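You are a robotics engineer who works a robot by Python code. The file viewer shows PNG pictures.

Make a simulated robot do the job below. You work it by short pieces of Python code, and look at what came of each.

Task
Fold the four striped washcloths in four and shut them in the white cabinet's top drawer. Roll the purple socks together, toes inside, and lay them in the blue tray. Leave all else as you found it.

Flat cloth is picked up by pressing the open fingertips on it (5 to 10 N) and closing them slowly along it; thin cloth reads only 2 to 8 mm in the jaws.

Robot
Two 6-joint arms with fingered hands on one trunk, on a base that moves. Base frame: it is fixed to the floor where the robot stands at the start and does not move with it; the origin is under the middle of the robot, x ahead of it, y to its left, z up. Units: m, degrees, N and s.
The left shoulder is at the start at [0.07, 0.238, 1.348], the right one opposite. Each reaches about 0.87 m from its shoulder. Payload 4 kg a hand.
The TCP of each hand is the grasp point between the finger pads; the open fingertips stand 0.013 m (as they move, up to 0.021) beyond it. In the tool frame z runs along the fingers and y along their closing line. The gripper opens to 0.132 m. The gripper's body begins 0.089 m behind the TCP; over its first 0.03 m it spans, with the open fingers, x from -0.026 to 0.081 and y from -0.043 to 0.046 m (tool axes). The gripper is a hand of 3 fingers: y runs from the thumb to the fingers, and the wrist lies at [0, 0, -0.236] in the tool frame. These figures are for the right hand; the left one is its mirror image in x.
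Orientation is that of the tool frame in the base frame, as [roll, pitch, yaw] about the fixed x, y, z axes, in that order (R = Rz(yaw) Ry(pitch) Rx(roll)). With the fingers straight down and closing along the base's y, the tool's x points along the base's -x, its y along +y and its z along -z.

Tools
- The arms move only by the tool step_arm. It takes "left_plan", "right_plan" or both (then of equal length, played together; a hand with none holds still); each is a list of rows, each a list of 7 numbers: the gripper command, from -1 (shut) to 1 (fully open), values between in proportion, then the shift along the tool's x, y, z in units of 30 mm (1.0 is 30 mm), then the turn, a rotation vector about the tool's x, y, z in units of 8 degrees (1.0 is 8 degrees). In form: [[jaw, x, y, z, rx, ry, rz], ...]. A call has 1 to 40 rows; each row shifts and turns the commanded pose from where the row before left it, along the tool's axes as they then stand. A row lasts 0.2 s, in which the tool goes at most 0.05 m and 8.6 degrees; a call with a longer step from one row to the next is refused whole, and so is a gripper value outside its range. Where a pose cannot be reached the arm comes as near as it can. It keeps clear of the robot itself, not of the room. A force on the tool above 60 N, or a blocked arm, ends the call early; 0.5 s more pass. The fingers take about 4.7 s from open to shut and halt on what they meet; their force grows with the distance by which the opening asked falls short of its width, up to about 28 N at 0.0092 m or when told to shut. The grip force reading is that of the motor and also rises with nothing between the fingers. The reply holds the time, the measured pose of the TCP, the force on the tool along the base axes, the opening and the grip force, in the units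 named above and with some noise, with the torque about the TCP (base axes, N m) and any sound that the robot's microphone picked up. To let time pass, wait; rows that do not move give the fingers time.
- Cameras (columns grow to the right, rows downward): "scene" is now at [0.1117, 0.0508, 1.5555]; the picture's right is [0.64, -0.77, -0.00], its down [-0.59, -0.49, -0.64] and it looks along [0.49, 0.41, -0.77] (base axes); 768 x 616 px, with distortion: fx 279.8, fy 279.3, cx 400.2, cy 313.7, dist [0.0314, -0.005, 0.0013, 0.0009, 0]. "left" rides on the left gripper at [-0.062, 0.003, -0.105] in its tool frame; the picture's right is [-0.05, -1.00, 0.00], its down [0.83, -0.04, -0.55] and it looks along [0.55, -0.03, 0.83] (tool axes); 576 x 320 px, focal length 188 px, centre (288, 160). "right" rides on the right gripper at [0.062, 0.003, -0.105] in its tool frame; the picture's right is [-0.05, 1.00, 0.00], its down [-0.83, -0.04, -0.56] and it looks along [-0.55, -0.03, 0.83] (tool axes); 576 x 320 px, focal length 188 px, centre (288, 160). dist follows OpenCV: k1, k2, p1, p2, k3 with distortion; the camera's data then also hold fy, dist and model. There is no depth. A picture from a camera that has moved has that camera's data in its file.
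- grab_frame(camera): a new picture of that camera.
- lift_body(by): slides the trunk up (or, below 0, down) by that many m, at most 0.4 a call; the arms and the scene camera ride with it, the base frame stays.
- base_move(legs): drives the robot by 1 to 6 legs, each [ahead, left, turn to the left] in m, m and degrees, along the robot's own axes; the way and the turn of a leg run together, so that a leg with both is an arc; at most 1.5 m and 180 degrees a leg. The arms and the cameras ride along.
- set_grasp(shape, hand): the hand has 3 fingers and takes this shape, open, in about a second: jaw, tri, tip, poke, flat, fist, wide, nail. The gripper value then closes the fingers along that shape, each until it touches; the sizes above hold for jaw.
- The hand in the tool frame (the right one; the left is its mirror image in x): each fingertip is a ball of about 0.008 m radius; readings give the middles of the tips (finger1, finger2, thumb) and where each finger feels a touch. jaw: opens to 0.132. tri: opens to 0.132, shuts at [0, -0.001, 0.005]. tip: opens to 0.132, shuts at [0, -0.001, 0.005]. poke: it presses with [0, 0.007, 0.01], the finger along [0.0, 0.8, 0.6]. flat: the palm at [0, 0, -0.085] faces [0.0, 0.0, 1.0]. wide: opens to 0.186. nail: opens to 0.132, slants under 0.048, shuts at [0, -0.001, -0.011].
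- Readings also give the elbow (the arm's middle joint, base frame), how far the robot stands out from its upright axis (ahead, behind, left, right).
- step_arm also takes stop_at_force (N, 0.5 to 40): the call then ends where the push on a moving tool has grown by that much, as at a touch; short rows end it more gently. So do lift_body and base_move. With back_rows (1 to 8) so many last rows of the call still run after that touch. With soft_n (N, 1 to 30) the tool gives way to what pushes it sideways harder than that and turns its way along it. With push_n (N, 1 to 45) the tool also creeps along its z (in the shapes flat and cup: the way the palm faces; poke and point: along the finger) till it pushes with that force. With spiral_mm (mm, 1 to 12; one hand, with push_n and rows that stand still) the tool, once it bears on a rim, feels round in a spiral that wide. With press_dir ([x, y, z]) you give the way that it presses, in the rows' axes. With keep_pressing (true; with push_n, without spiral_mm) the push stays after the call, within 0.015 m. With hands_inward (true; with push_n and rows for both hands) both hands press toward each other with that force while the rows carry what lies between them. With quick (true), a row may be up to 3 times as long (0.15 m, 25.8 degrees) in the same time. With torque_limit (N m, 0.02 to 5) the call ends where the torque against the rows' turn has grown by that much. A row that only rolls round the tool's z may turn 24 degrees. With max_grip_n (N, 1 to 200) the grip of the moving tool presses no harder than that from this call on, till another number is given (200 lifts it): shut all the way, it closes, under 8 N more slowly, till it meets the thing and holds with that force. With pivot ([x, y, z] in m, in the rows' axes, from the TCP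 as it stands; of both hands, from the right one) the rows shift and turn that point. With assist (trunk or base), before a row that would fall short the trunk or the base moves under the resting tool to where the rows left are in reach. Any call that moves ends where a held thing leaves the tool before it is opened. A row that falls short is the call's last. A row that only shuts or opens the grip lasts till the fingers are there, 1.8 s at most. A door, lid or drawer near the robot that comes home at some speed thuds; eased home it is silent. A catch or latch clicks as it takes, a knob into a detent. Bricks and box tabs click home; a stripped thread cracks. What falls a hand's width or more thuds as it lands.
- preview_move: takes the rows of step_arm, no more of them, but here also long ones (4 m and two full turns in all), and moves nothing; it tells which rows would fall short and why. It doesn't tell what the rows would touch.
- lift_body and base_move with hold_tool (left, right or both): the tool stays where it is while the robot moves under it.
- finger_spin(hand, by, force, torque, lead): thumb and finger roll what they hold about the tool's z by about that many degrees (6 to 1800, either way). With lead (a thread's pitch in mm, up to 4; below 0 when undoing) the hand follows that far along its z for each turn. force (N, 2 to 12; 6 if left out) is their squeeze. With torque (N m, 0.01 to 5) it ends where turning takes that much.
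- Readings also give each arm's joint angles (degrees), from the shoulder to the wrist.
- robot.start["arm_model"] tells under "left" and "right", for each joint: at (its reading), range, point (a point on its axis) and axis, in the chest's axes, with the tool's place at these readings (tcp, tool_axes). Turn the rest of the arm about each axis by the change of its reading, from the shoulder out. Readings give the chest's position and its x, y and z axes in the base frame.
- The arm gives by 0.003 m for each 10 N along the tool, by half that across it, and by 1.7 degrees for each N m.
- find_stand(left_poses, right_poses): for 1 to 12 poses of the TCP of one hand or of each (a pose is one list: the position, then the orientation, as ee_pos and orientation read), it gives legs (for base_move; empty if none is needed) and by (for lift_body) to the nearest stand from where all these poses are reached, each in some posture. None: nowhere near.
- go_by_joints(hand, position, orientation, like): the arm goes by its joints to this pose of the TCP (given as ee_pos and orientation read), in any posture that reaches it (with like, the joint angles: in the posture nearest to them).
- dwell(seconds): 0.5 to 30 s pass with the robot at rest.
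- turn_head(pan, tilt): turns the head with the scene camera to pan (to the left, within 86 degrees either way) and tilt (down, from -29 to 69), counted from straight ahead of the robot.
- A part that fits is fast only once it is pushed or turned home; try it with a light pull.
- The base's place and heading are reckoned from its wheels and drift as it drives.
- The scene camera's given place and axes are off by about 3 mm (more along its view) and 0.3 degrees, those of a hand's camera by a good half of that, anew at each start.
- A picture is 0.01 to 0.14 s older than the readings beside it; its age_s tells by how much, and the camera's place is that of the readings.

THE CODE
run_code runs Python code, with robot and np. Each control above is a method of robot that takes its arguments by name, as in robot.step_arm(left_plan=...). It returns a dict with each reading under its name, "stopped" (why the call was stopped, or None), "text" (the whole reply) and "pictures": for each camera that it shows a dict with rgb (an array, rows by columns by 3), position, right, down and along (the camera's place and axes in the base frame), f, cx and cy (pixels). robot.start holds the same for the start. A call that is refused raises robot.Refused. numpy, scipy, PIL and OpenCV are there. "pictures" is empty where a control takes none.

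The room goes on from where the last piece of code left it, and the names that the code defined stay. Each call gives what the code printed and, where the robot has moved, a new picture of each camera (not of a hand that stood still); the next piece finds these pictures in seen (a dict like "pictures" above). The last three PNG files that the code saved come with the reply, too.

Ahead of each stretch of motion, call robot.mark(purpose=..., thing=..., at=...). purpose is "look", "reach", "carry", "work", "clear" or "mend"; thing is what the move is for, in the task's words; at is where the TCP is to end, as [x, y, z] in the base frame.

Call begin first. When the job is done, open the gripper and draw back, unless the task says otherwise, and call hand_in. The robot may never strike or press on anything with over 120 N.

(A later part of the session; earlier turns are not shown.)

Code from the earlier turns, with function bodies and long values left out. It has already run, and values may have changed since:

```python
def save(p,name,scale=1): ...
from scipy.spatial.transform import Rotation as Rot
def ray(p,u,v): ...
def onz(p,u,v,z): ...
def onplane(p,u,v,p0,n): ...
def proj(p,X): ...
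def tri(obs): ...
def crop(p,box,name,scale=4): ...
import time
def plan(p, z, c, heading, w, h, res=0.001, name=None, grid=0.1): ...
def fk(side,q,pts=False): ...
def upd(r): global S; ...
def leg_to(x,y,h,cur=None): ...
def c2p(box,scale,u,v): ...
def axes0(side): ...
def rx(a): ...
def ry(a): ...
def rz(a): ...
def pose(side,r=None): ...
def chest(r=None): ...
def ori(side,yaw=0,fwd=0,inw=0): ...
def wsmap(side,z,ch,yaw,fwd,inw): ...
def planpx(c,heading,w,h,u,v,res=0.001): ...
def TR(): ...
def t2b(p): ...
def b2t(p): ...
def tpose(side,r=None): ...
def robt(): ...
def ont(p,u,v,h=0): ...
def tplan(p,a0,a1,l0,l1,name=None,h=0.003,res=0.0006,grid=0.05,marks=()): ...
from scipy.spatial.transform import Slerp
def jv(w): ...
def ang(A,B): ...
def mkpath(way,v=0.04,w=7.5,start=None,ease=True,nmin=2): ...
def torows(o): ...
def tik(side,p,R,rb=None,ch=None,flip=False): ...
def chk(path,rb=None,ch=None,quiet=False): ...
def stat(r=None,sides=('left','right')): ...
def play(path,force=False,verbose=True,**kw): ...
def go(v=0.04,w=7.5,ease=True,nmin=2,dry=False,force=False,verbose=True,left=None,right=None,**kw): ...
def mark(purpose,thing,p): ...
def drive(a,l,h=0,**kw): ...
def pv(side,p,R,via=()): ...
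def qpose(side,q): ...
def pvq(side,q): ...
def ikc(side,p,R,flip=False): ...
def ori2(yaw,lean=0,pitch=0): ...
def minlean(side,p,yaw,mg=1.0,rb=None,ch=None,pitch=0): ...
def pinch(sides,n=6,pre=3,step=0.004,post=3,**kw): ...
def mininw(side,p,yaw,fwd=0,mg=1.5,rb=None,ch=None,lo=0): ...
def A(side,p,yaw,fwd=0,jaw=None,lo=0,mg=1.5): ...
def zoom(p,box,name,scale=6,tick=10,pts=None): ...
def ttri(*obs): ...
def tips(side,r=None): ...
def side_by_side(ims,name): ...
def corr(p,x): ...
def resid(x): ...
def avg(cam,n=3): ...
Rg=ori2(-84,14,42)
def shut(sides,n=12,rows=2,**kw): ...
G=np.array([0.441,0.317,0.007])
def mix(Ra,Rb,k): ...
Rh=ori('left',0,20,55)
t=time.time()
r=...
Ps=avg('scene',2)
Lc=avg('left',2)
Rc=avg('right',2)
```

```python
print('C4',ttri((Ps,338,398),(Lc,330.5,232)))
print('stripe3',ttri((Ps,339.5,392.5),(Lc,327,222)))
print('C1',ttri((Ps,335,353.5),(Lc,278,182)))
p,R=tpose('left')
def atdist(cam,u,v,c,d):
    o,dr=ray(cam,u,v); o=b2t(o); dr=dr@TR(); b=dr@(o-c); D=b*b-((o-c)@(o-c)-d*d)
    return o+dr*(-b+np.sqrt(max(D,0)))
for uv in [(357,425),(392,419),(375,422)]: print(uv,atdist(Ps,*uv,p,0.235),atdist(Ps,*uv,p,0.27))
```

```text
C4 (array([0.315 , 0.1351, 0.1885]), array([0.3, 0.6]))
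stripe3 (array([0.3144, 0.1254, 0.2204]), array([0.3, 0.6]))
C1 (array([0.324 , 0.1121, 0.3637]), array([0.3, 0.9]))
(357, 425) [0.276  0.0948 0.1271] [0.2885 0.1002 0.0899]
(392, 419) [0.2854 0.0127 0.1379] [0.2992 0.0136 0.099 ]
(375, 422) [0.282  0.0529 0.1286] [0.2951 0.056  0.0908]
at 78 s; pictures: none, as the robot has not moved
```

```python
for ch in (1.37,1.43,1.49):
  for p in [(0.33,0.09,0.34),(0.38,0.09,0.34),(0.38,0.13,0.34)]:
    best=[]
    for f in range(0,61,5):
        for i in range(0,61,5):
            R=ori('left',45,f,i)
            if tik('left',p,R,None,ch)[1]>1.5: best.append((round(np.degrees(np.arccos(-R[2,2]))),f,i))
    print(ch,p,sorted(best)[:4])
def oriz(z,y):
    z=np.array(z,float); z/=np.linalg.norm(z); y=np.array(y,float); y=y-z*(y@z); y/=np.linalg.norm(y); return np.array([np.cross(y,z),y,z]).T
def dirv(yaw,el=0): a,e=np.radians(yaw),np.radians(el); return np.array([np.cos(a)*np.cos(e),np.sin(a)*np.cos(e),np.sin(e)])
for ch in (1.37,1.43,1.49):
    print(ch,[(yw,round(tik('right',(0.33,0.04,0.16),oriz(dirv(yw,-10),dirv(yw-90)),None,ch)[1])) for yw in (40,50,60,70,80,90,105,120)])
```

```text
1.37 (0.33, 0.09, 0.34) [(44, 20, 40), (45, 30, 35), (46, 10, 45), (46, 25, 40)]
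1.37 (0.38, 0.09, 0.34) [(42, 25, 35), (44, 20, 40), (45, 30, 35), (46, 10, 45)]
1.37 (0.38, 0.13, 0.34) [(38, 25, 30), (38, 30, 25), (40, 20, 35), (41, 10, 40)]
1.43 (0.33, 0.09, 0.34) [(38, 15, 35), (40, 20, 35), (41, 10, 40), (42, 15, 40)]
1.43 (0.38, 0.09, 0.34) [(38, 15, 35), (40, 20, 35), (41, 10, 40), (42, 15, 40)]
1.43 (0.38, 0.13, 0.34) [(32, 20, 25), (33, 15, 30), (35, 25, 25), (36, 10, 35)]
1.49 (0.33, 0.09, 0.34) [(35, 5, 35), (36, 10, 35), (38, 15, 35), (40, 0, 40)]
1.49 (0.38, 0.09, 0.34) [(30, 5, 30), (31, 10, 30), (33, 15, 30), (35, 0, 35)]
1.49 (0.38, 0.13, 0.34) [(25, 15, 20), (27, 10, 25), (28, 20, 20), (29, 15, 25)]
1.37 [(40, -19), (50, -12), (60, -6), (70, -2), (80, 1), (90, 2), (105, 2), (120, 4)]
1.43 [(40, -12), (50, -7), (60, -3), (70, 0), (80, 2), (90, 3), (105, 4), (120, -24)]
1.49 [(40, -8), (50, -4), (60, -1), (70, 2), (80, 4), (90, 4), (105, -28), (120, -66)]
at 78 s; pictures: none, as the robot has not moved
```

```python
mark('work','pink striped washcloth',(0.36,0.11,0.37))
upd(robot.lift_body(by=0.115,hold_tool='left')); stat()
Rl=ori('left',85,12,33); Rr=oriz(dirv(85,-10),dirv(-5))
r=go(left=[((0.36,0.115,0.365),Rl)],right=[((0.35,-0.13,0.21),Rr,0.05)],w=6)
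upd(robot.dwell(seconds=1.0))
Ps=avg('scene',2); Lc=avg('left',2); Rc=avg('right',2)
side_by_side([zoom(Ps,(310,335,420,455),None,6),zoom(Rc,(180,0,400,230),None,3.2,tick=20)],'a1.png')
```

```text
left p [0.321  0.088  0.3567] F [ 2.5  2.5 -0.4] w 0.0 grip 12.7 tip h [0.359  0.3398 0.346 ]
right p [ 0.2701 -0.2386  0.2184] F [ 0.3 -0.1  0.1] w 0.0493 grip 0.1 tip h [0.2112 0.2068 0.2024]
t 80.0 chest 1.485 stopped None []
left rows 18 min margin 5.5 at row 18 [   6.    4.    0.  121.   39. -109.  101.] end q [   6.    4.    0.  121.   39. -109.  101.] max joint step 6 min elbow h 0.39
right rows 18 min margin 13.3 at row 1 [  -9.   16.    0.  114.   32. -102.  -19.] end q [  8.  13.   0.  58.  94. -89. -24.] max joint step 5 min elbow h 0.40
left err mm [-0.7  0.9  0.8] deg 0.4
right err mm [-0.1 -0.1  0.5] deg 0.4
left p [0.3593 0.1159 0.3658] F [1.8 1.5 0.1] w 0.0 grip 11.7 tip h [0.3511 0.3451 0.3558]
right p [ 0.3499 -0.1301  0.2105] F [ 1.4 -0.6 -1.4] w 0.0493 grip 0.1 tip h [0.2135 0.1904 0.2013]
t 84.8 chest 1.485 stopped None ["left joints allow a turn about the tool's z of: [270.0, -70.0]", "right joints allow a turn about the tool's z of: [190.0, -150.0]"]
at 87 s; pictures: scene, right, left, a1.png
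```

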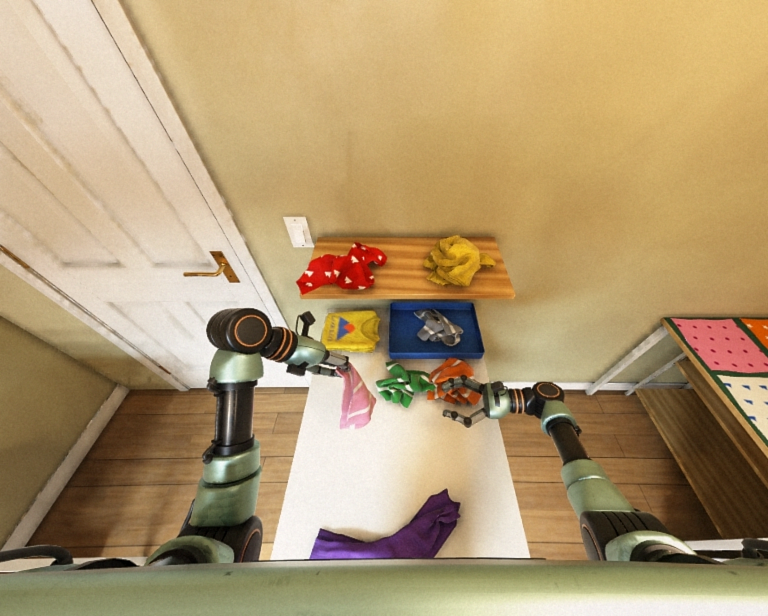

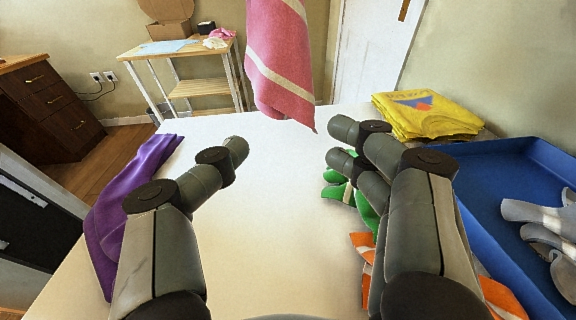

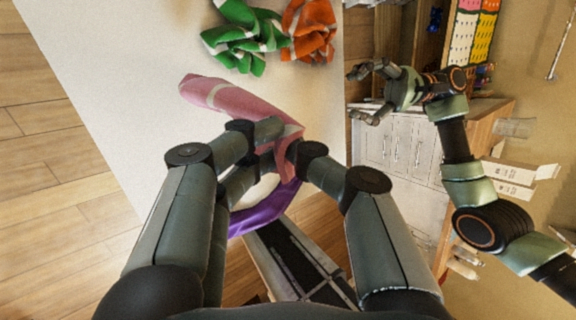

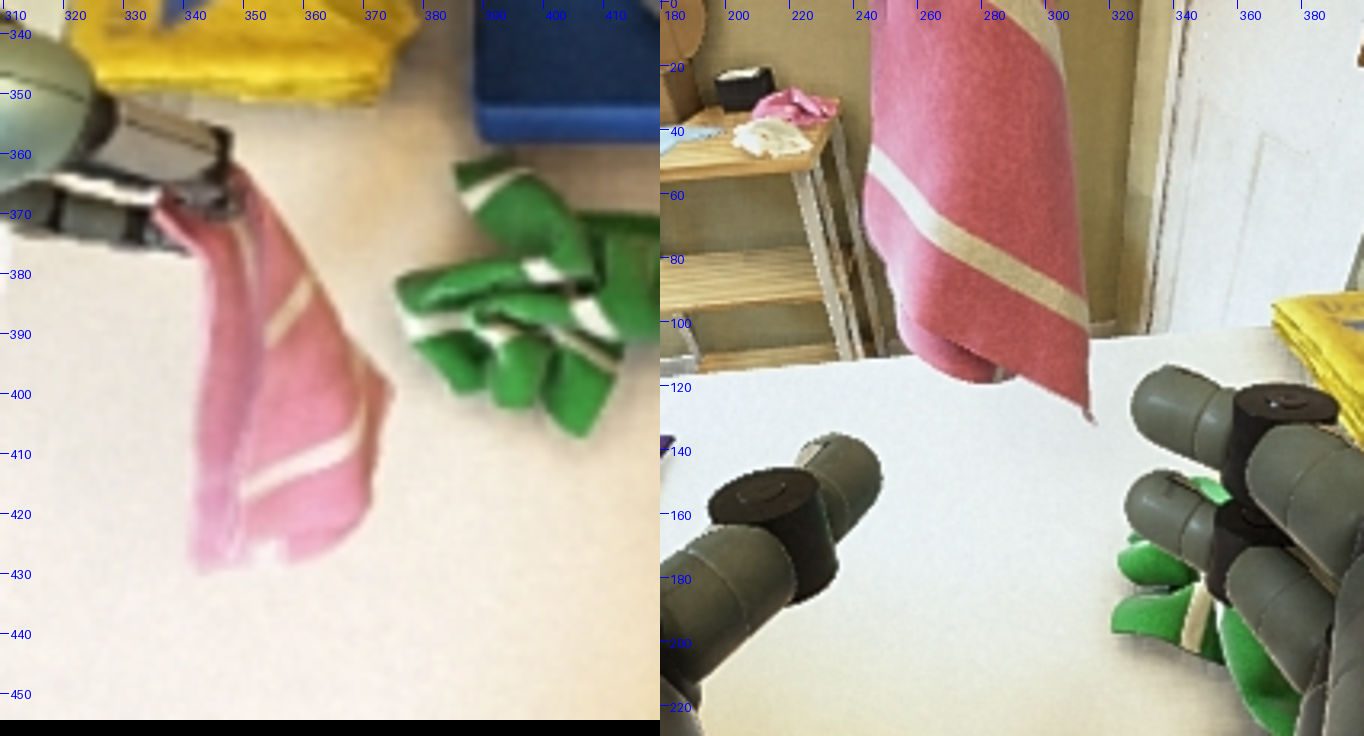

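```python
print('corner',ttri((Ps,375,400),(Rc,315.5,132)))
print('stripe3 end',ttri((Ps,370,394.5),(Rc,313,97)))
print('stripe2 end',ttri((Ps,361,381),(Rc,304,17)))
print('stripe3 mid',ttri((Ps,367,409),(Rc,268,72)))
save(Lc,'a2.png',2.5)
zoom(Lc,(160,50,330,230),'a2.png',5)
```

```text
corner (array([0.4119, 0.0705, 0.0755]), array([1.4, 2.2]))
stripe3 end (array([0.4033, 0.08  , 0.1413]), array([2.4, 4. ]))
stripe2 end (array([0.3896, 0.0932, 0.2507]), array([2.1, 4.1]))
stripe3 mid (array([0.3364, 0.0801, 0.1896]), array([0.6, 1.1]))
at 87 s; pictures: a2.png
```

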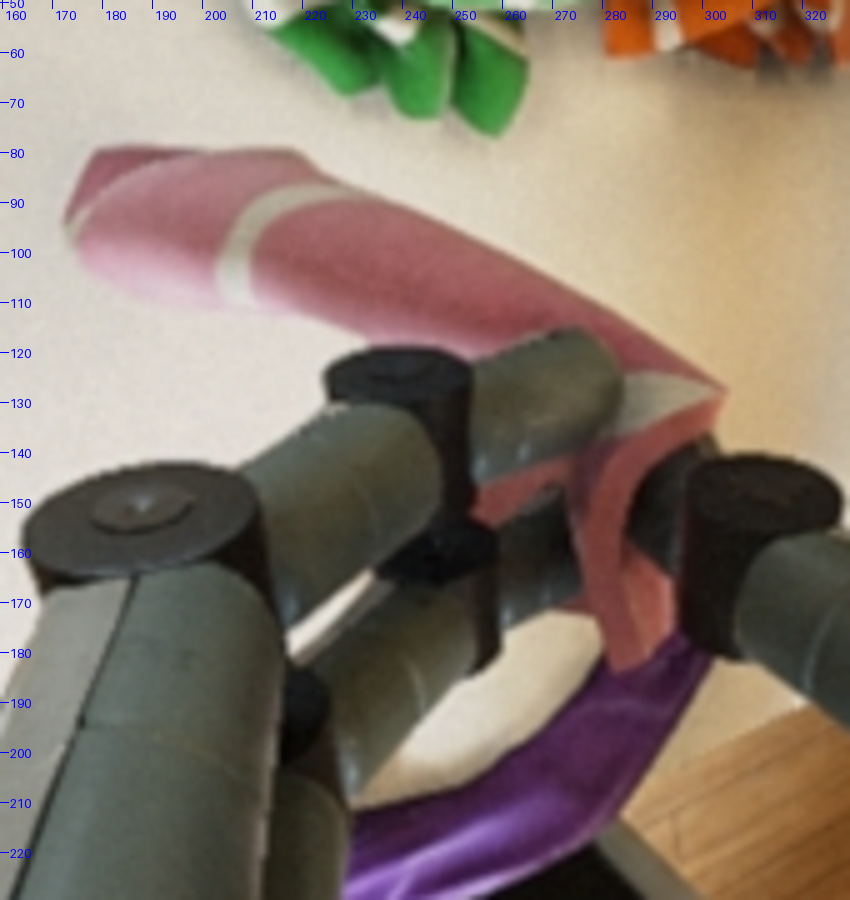

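```python
Ps=avg('scene',3); Rc=avg('right',3)
def epi(src,u,v,d0,d1,n=8):
    o,d=ray(src,u,v); return [b2t(o+d*t) for t in np.linspace(d0,d1,n)]
E=epi(Rc,243,70,0.24,0.38)
print(np.array(E))
side_by_side([zoom(Ps,(325,350,390,440),None,10,pts=E),zoom(Rc,(225,0,335,150),None,6,tick=10)],'a1.png')
print('stripe3',ttri((Ps,350,416),(Rc,245,47)))
```

```text
[[0.3116 0.0056 0.2195]
 [0.309  0.0245 0.2135]
 [0.3063 0.0434 0.2076]
 [0.3037 0.0623 0.2016]
 [0.301  0.0812 0.1957]
 [0.2983 0.1001 0.1897]
 [0.2957 0.119  0.1837]
 [0.293  0.1379 0.1778]]
stripe3 (array([0.3063, 0.1173, 0.2177]), array([0.1, 0.2]))
at 89 s; pictures: a1.png
```

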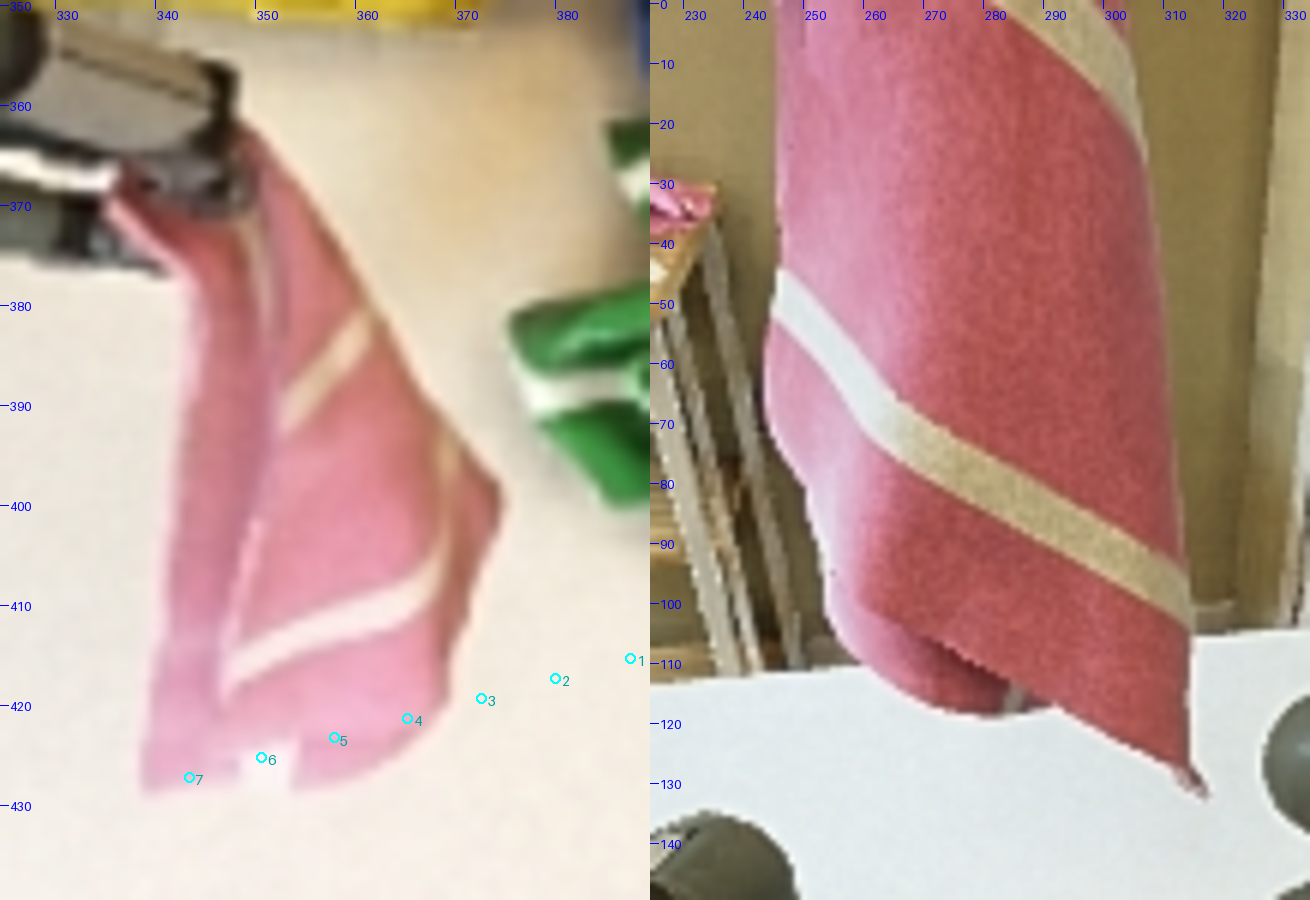

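```python
for a0 in (-0.085,-0.14,-0.18):
  for ch in (1.485,1.43):
    rb=np.array([a0,0,0]); out=[]
    for p in [(0.18,0.13,0.31),(0.26,0.13,0.25),(0.36,0.13,0.17),(0.44,0.13,0.08)]:
        ok=[(f,i) for f in (30,40,50,60) for i in (10,15,20,25,30) if tik('left',p,ori('left',0,f,i),rb,ch)[1]>1.0]
        out.append([ (f,min(i for g,i in ok if g==f)) for f in sorted(set(f for f,_ in ok))])
    print(a0,ch,out)
```

```text
-0.085 1.485 [[(50, 25), (60, 30)], [(30, 25), (40, 25), (50, 25), (60, 25)], [(30, 20), (40, 20), (50, 20), (60, 20)], [(30, 15), (40, 15), (50, 10), (60, 10)]]
-0.085 1.43 [[], [(30, 25), (40, 25), (50, 25), (60, 25)], [(30, 20), (40, 20), (50, 20), (60, 20)], [(30, 15), (40, 15), (50, 15), (60, 15)]]
-0.14 1.485 [[(30, 30), (40, 25), (50, 25), (60, 25)], [(30, 25), (40, 25), (50, 25), (60, 20)], [(30, 15), (40, 20), (50, 15), (60, 15)], [(30, 10), (40, 10), (50, 10), (60, 10)]]
-0.14 1.43 [[], [(30, 25), (40, 25), (50, 25), (60, 25)], [(30, 20), (40, 20), (50, 20), (60, 20)], [(30, 15), (40, 15), (50, 15), (60, 10)]]
-0.18 1.485 [[(30, 25), (40, 25), (50, 25), (60, 25)], [(30, 20), (40, 20), (50, 20), (60, 20)], [(30, 15), (40, 15), (50, 15), (60, 15)], [(30, 10), (40, 10), (50, 10), (60, 10)]]
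-0.18 1.43 [[(60, 25)], [(30, 25), (40, 25), (50, 25), (60, 25)], [(30, 20), (40, 20), (50, 20), (60, 20)], [(30, 10), (40, 10), (50, 10), (60, 10)]]
at 89 s; pictures: none, as the robot has not moved
```

```python
mark('work','pink striped washcloth',(0.40,0.125,0.16))
Rl=ori('left',0,50,26)
r=go(left=[((0.27,0.135,0.35),mix(tpose('left')[1],Rl,0.6)),((0.205,0.135,0.325),Rl)],v=0.025,w=6)
Ps=avg('scene',1); Rc=avg('right',1)
side_by_side([zoom(Ps,(280,370,420,530),None,4,tick=20),zoom(Rc,(100,0,400,230),None,2.8,tick=20)],'a1.png')
```

```text
left rows 20 min margin -4.0 at row 15 [-43.  -5.   0. 148.  24. -68.   4.] end q [-58.   4.   0. 144.  39. -41. -27.] max joint step 7 min elbow h 0.39
left rows 20 min margin -4.0 at row 15 [-43.  -5.   0. 148.  24. -68.   4.] end q [-58.   4.   0. 144.  39. -41. -27.] max joint step 7 min elbow h 0.39
Traceback (most recent call last):
  File "code43", line 4, in <module>
    r=go(left=[((0.27,0.135,0.35),mix(tpose('left')[1],Rl,0.6)),((0.205,0.135,0.325),Rl)],v=0.025,w=6)
  File "code14", line 83, in go
    return play(path,force=force,verbose=verbose,**kw)
  File "code14", line 68, in play
    chk(path); raise RuntimeError('path not feasible')
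               ^^^^^^^^^^^^^^^^^^^^^^^^^^^^^^^^^^^^^^^
RuntimeError: path not feasible
at 89 s; pictures: none, as the robot has not moved
```

```python
Rl=ori('left',0,48,26)
r=go(left=[((0.29,0.135,0.335),mix(tpose('left')[1],Rl,0.6)),((0.225,0.135,0.315),Rl)],v=0.025,w=6)
Ps=avg('scene',1); Rc=avg('right',1)
side_by_side([zoom(Ps,(280,370,420,530),None,4,tick=20),zoom(Rc,(100,0,400,230),None,2.8,tick=20)],'a1.png')
```

```text
left rows 20 min margin 0.5 at row 16 [-41.  -2.   0. 144.  26. -64.   1.] end q [-52.   4.   0. 142.  36. -47. -22.] max joint step 7 min elbow h 0.39
left err mm [ 0.1 -0.6  0.7] deg 0.6
left p [0.2251 0.1344 0.3157] F [0.8 1.  0.6] w 0.0 grip 12.1 tip h [0.3181 0.3066 0.304 ]
t 93.5 chest 1.485 stopped None ["left joints allow a turn about the tool's z of: [140.0, -190.0]"]
at 94 s; pictures: scene, left, a1.png
```

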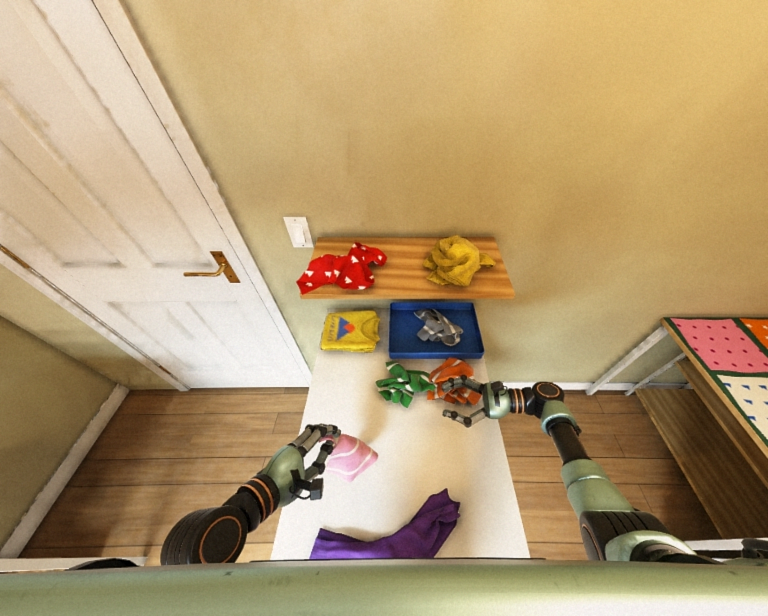

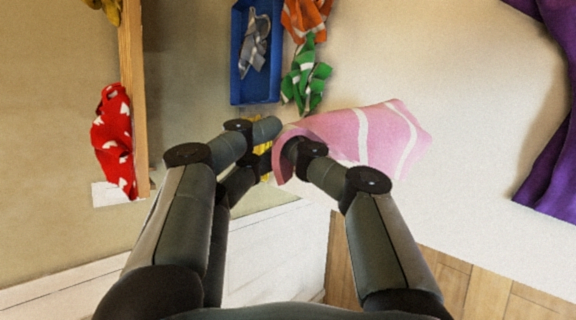

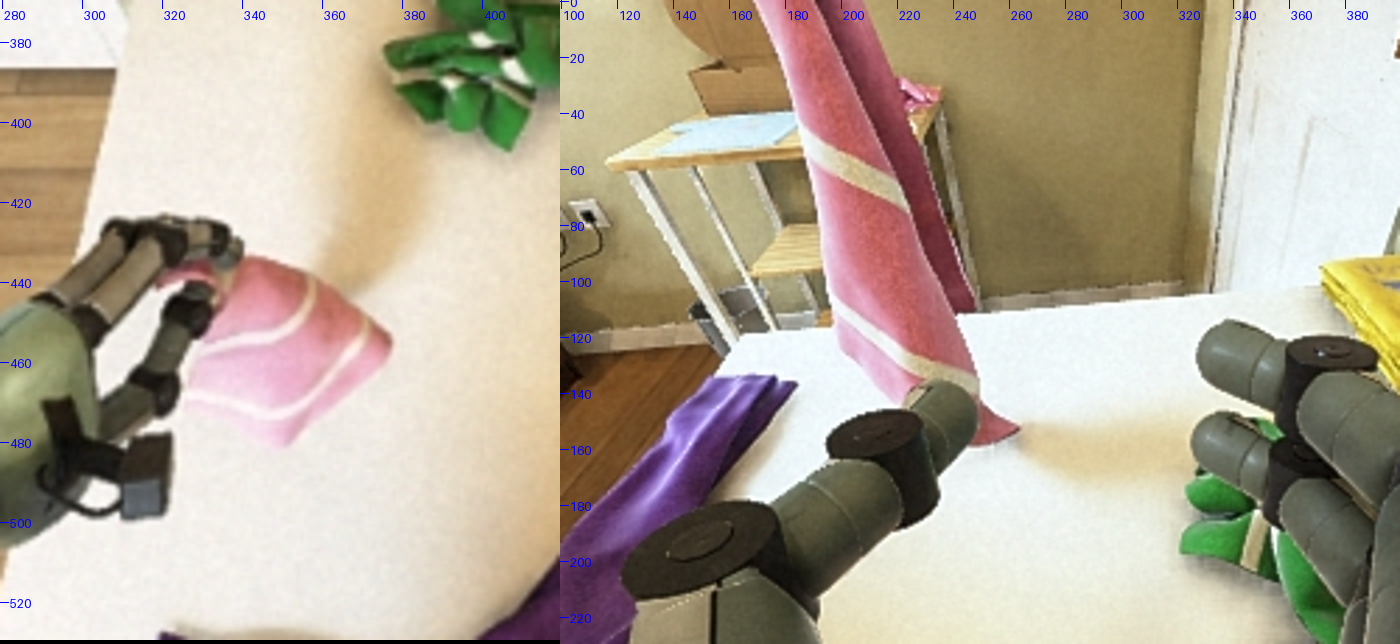

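```python
Ps=avg('scene',2); Rc=avg('right',2); Lc=avg('left',2)
side_by_side([zoom(Ps,(310,420,390,490),None,8),zoom(Rc,(160,0,280,170),None,4,tick=20)],'a1.png'); zoom(Lc,(260,80,450,230),'a2.png',5)
```

```text
at 94 s; pictures: a1.png, a2.png
```

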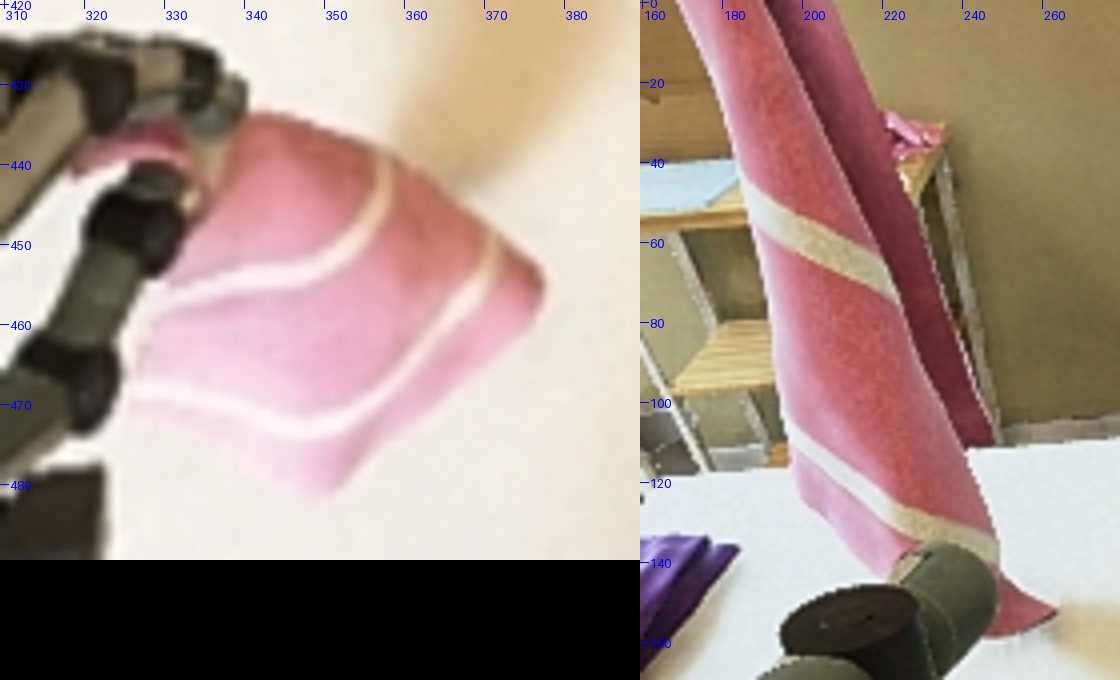

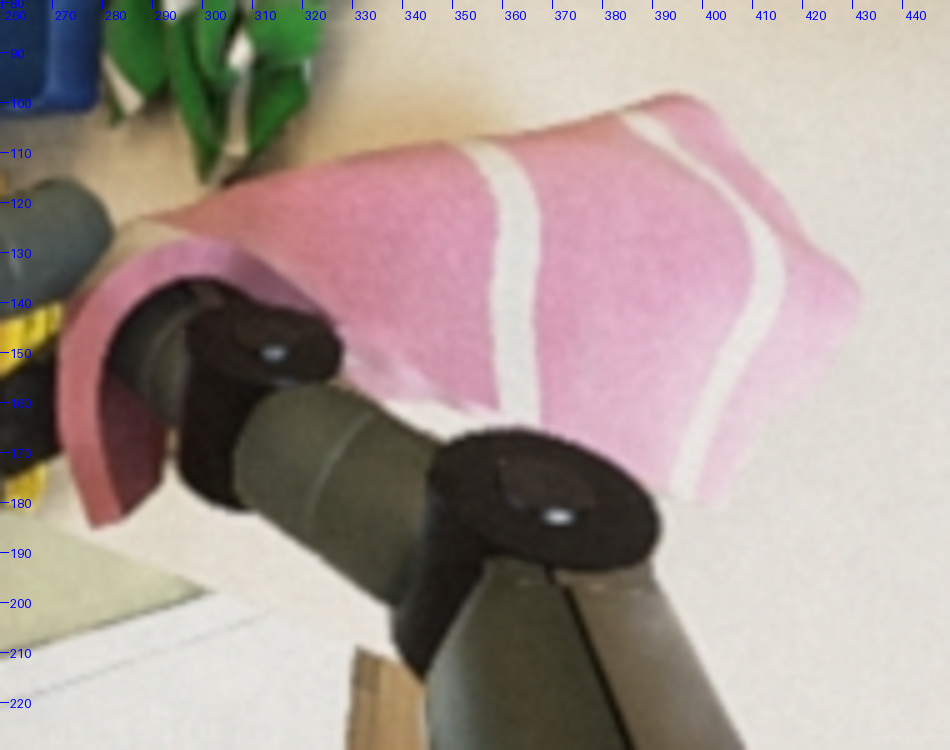

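```python
print('near rim',ttri((Ps,350,481),(Lc,431.5,139),(Rc,200,125)))
print('right rim',ttri((Ps,377.5,455),(Lc,397,98)))
print('C4',ttri((Ps,323.5,469),(Lc,402,181.5)))
p,R=tpose('left')
print('C3',atdist(Rc,264,152.5,p,0.29),'C2?',atdist(Rc,248,110,p,0.215))
print('stripe2 right',ttri((Ps,358,439),(Rc,224,72)),'stripe3 right',ttri((Ps,371,448),(Rc,249,137)))
```

```text
near rim (array([0.1885, 0.1207, 0.0863]), array([0.5, 0.3, 0.7]))
right rim (array([0.2547, 0.056 , 0.0455]), array([1.6, 2.9]))
C4 (array([0.197 , 0.1707, 0.1732]), array([1.5, 3.4]))
C3 [0.3121 0.0579 0.0498] C2? [0.2894 0.1171 0.1113]
stripe2 right (array([0.264 , 0.0979, 0.1886]), array([1.7, 2.5])) stripe3 right (array([0.2786, 0.0776, 0.0712]), array([3.3, 4.4]))
at 94 s; pictures: none, as the robot has not moved
```

```python
Rl=ori('left',65,48,26)
r=go(left=[((0.225,0.135,0.315),Rl)],w=6)
Ps=avg('scene',1); Rc=avg('right',1); Lc=avg('left',1)
side_by_side([zoom(Ps,(290,400,400,510),None,6,tick=20),zoom(Rc,(130,0,300,200),None,3.3,tick=20)],'a1.png')
```

```text
left rows 13 min margin 1.8 at row 1 [-52.   3.   0. 142.  35. -47. -20.] end q [-52.   4.   0. 142.  36. -47.  43.] max joint step 6 min elbow h 0.48
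left err mm [ 0.4  0.  -0.1] deg 0.3
left p [0.2254 0.135  0.3149] F [0.1 1.  0.5] w 0.0 grip 12.0 tip h [0.3144 0.2943 0.3046]
t 96.7 chest 1.485 stopped None ["left joints allow a turn about the tool's z of: [210.0, -130.0]"]
at 97 s; pictures: scene, left, a1.png
```

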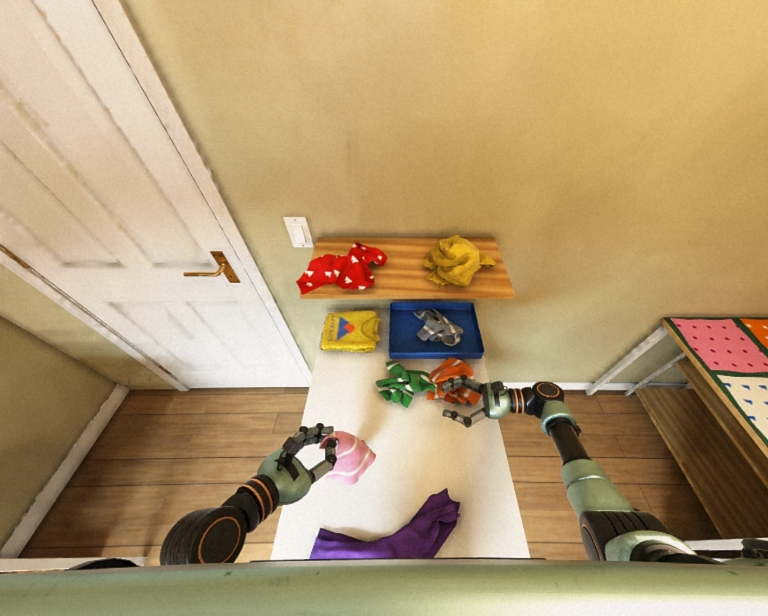

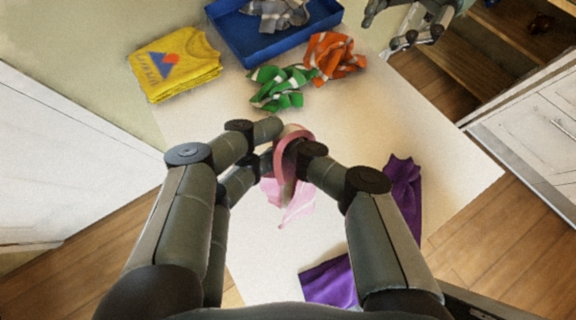

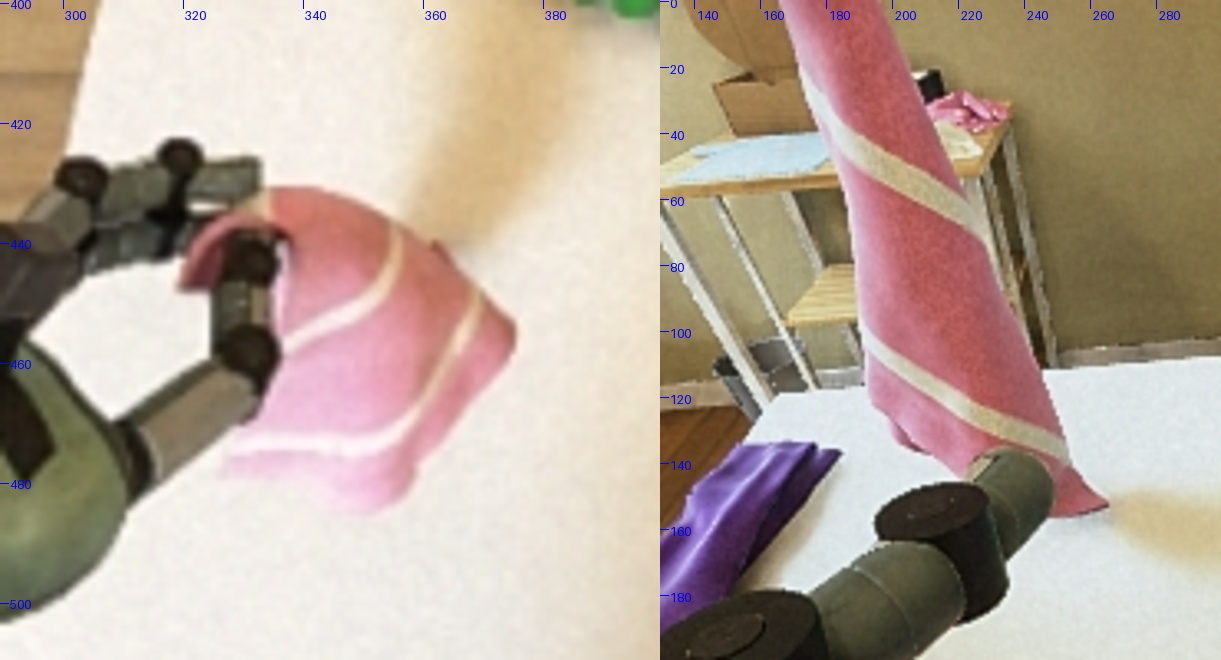

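```python
mark('mend','pink striped washcloth',(0.225,0.14,0.315))
Rl=ori('left',-45,50,24)
r=go(left=[((0.225,0.145,0.315),Rl)],w=7.5)
Ps=avg('scene',1); Rc=avg('right',1); Lc=avg('left',1)
side_by_side([zoom(Ps,(290,400,400,510),None,6,tick=20),zoom(Rc,(130,0,300,200),None,3.3,tick=20)],'a1.png')
```

```text
left rows 17 min margin 1.8 at row 8 [-52.   4.   0. 142.  35. -46.  -8.] end q [-53.   5.   0. 142.  35. -42. -67.] max joint step 7 min elbow h 0.48
left err mm [ 0.1 -0.4 -0.4] deg 0.3
left p [0.2251 0.1446 0.3146] F [0.5 1.  0.7] w 0.0 grip 11.6 tip h [0.309  0.3139 0.3036]
t 101.0 chest 1.485 stopped None ["left joints allow a turn about the tool's z of: [100.0, -240.0]"]
at 101 s; pictures: scene, left, a1.png
```

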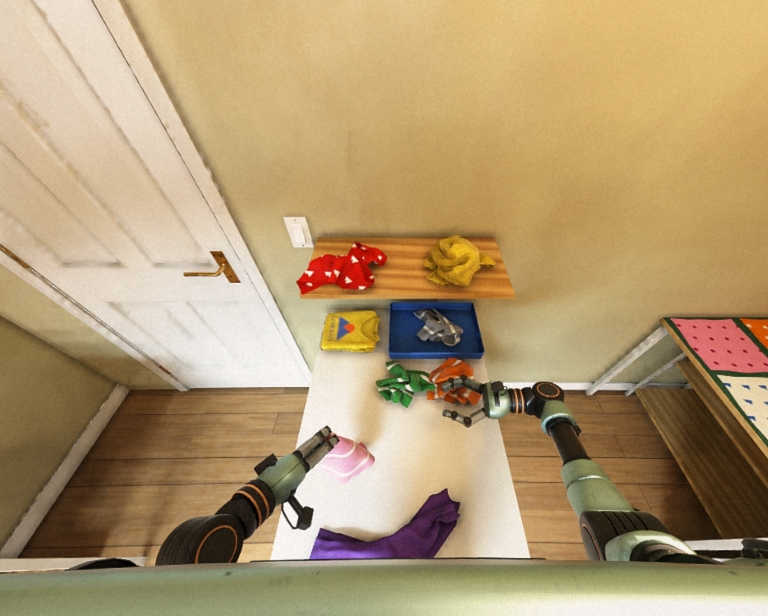

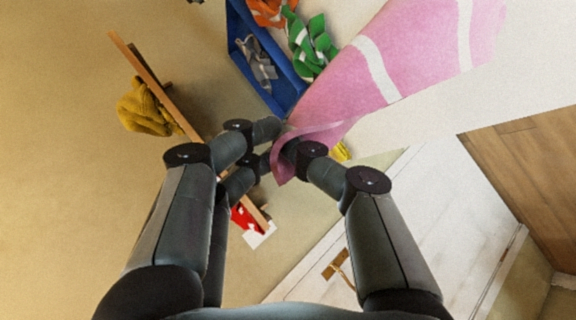

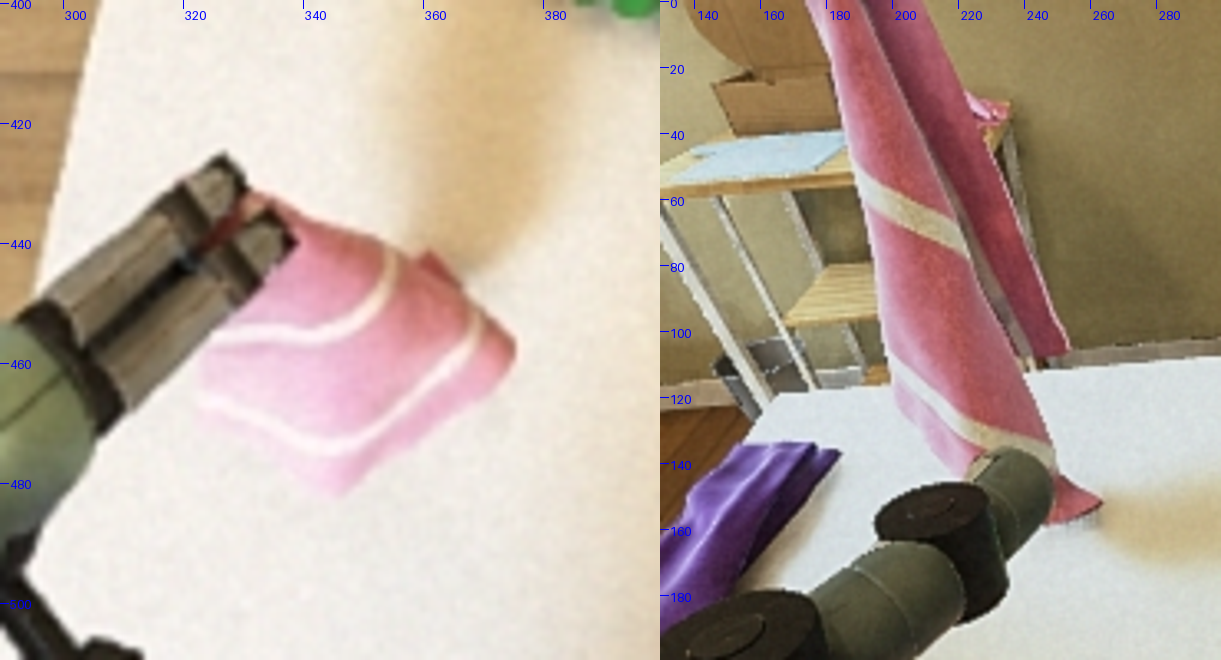

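```python
print('C2',ttri((Ps,361,441),(Rc,254,106)))
mark('work','pink striped washcloth',(0.27,0.06,0.35))
Rl=ori('left',-80,35,45)
r=go(left=[((0.275,0.065,0.35),Rl)],v=0.015,w=5)
Ps=avg('scene',1); Rc=avg('right',1); Lc=avg('left',1)
side_by_side([zoom(Ps,(320,370,430,480),None,6,tick=20),zoom(Rc,(160,0,330,200),None,3.3,tick=20)],'a1.png')
```

```text
C2 (array([0.2899, 0.1021, 0.12  ]), array([6., 8.]))
left rows 10 min margin 2.4 at row 1 [-52.   6.   0. 142.  36. -43. -69.] end q [-26.  -0.   0. 136.  46. -80. -91.] max joint step 5 min elbow h 0.41
left err mm [0.2 0.4 0.4] deg 0.2
left p [0.2752 0.0654 0.3504] F [1.7 2.  0.5] w 0.0 grip 12.0 tip h [0.3428 0.3516 0.3395]
t 104.1 chest 1.485 stopped None ["left joints allow a turn about the tool's z of: [80.0, -260.0]"]
at 105 s; pictures: scene, left, a1.png
```

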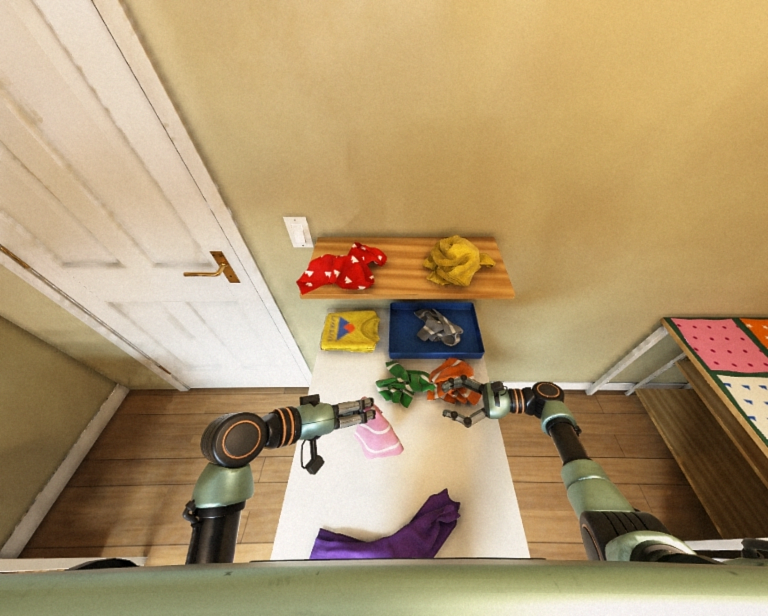

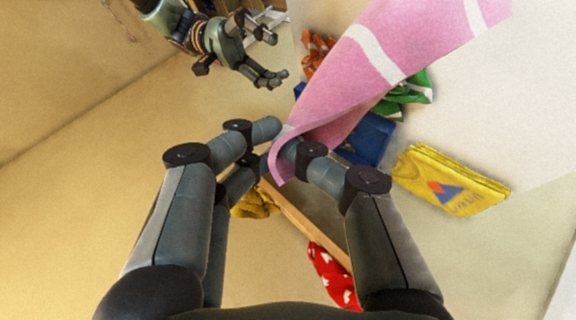

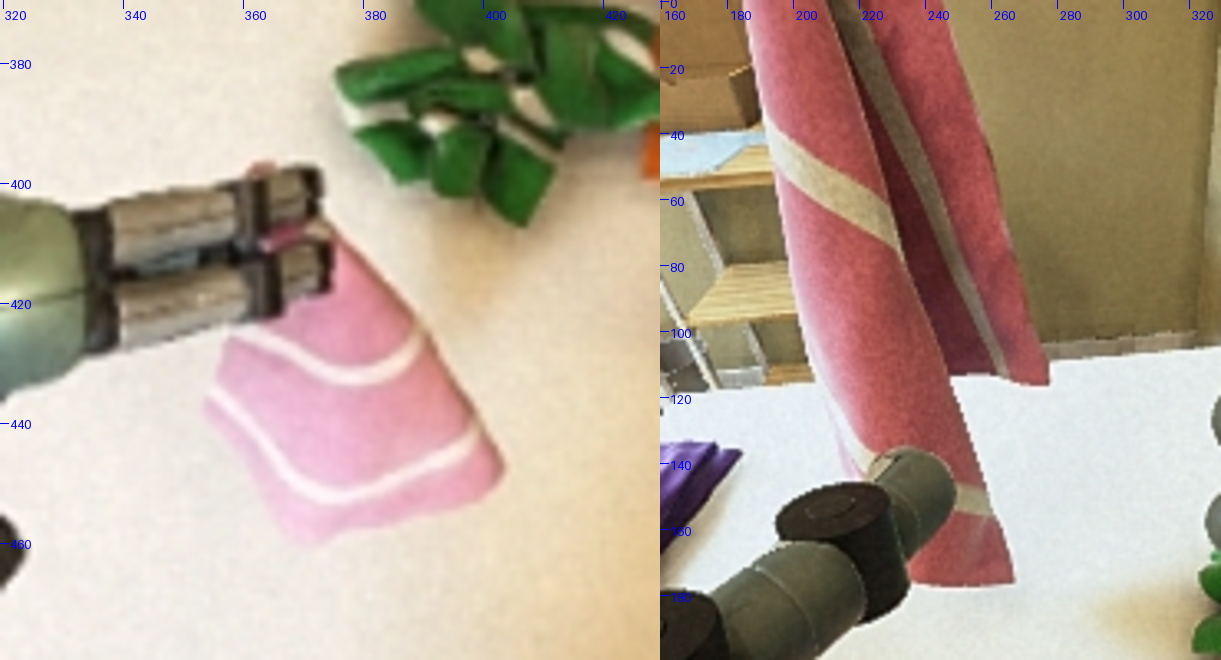

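```python
Ps=avg('scene',2); Rc=avg('right',2); Lc=avg('left',2)
p,R=tpose('left')
E=epi(Rc,277,116,0.26,0.40)
for e in E: print(e,np.linalg.norm(e-p))
side_by_side([zoom(Ps,(340,380,420,470),None,8,tick=20,pts=E),zoom(Rc,(180,0,310,200),None,3.6,tick=20)],'a1.png')
zoom(Lc,(260,0,520,200),'a2.png',4,tick=20,pts=E)
```

```text
[0.344  0.0031 0.1596] 0.21222707807832683
[0.3441 0.0203 0.1494] 0.21719261521928465
[0.3442 0.0375 0.1393] 0.22384130883713188
[0.3442 0.0548 0.1291] 0.23202851328672572
[0.3443 0.072  0.119 ] 0.2415978692252402
[0.3444 0.0893 0.1089] 0.25239221432188486
[0.3445 0.1065 0.0987] 0.26426147900598806
[0.3446 0.1237 0.0886] 0.2770675526339385
at 107 s; pictures: a1.png, a2.png
```

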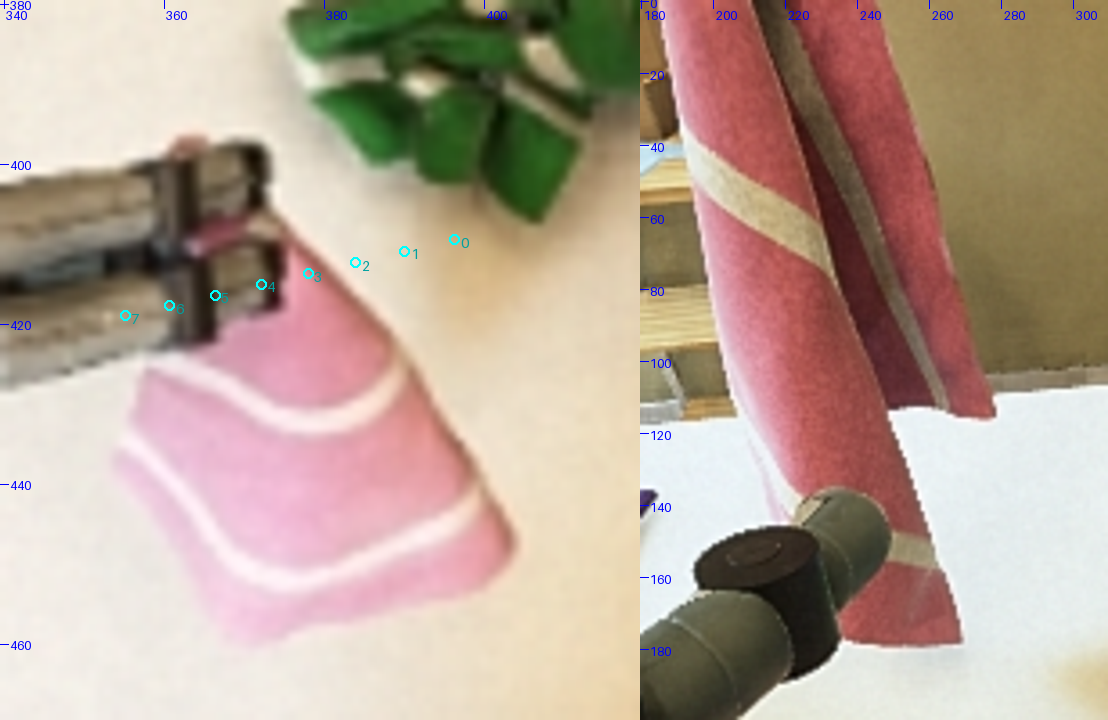

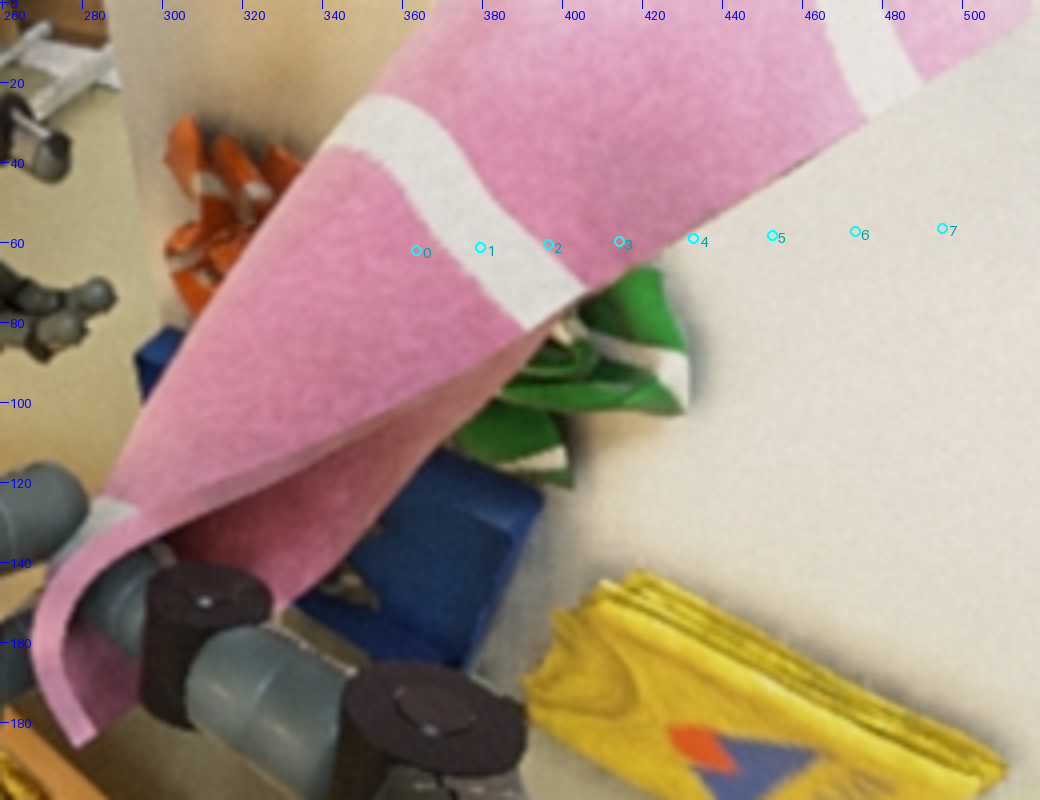

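```python
mark('reach','pink striped washcloth',(0.34,0.02,0.15))
upd(robot.lift_body(by=-0.10,hold_tool='both'))
Rl=ori('left',-95,8,54); Rr=oriz(dirv(98,-5),dirv(8))
r=go(left=[((0.29,0.06,0.37),Rl)],right=[((0.35,-0.06,0.17),Rr,0.055)],v=0.015,w=5)
Ps=avg('scene',1); Rc=avg('right',1); Lc=avg('left',1)
side_by_side([zoom(Ps,(330,340,450,460),None,6,tick=20),zoom(Rc,(160,0,400,230),None,3,tick=20)],'a1.png')
```

```text
left rows 8 min margin 2.8 at row 1 [-21.   1.   0. 141.  46. -87. -82.] end q [  -3.    8.    0.  129.   64. -102.  -69.] max joint step 3 min elbow h 0.35
right rows 8 min margin 15.8 at row 8 [ 22.   5.   0.  36.  84. -98. -33.] end q [ 22.   5.   0.  36.  84. -98. -33.] max joint step 6 min elbow h 0.36
left err mm [ 0.4  0.2 -0.3] deg 0.4
right err mm [ 0.1  1.2 -0.2] deg 0.5
left p [0.2904 0.0602 0.3697] F [ 2.4  2.8 -0.2] w 0.0 grip 12.5 tip h [0.3666 0.369  0.3586]
right p [ 0.3501 -0.0588  0.1698] F [ 1.4 -0.6 -1.7] w 0.0535 grip 0.1 tip h [0.1726 0.1495 0.1617]
t 110.8 chest 1.440 stopped None ["left joints allow a turn about the tool's z of: [100.0, -240.0]", "right joints allow a turn about the tool's z of: [200.0, -140.0]"]
at 111 s; pictures: scene, right, left, a1.png
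```

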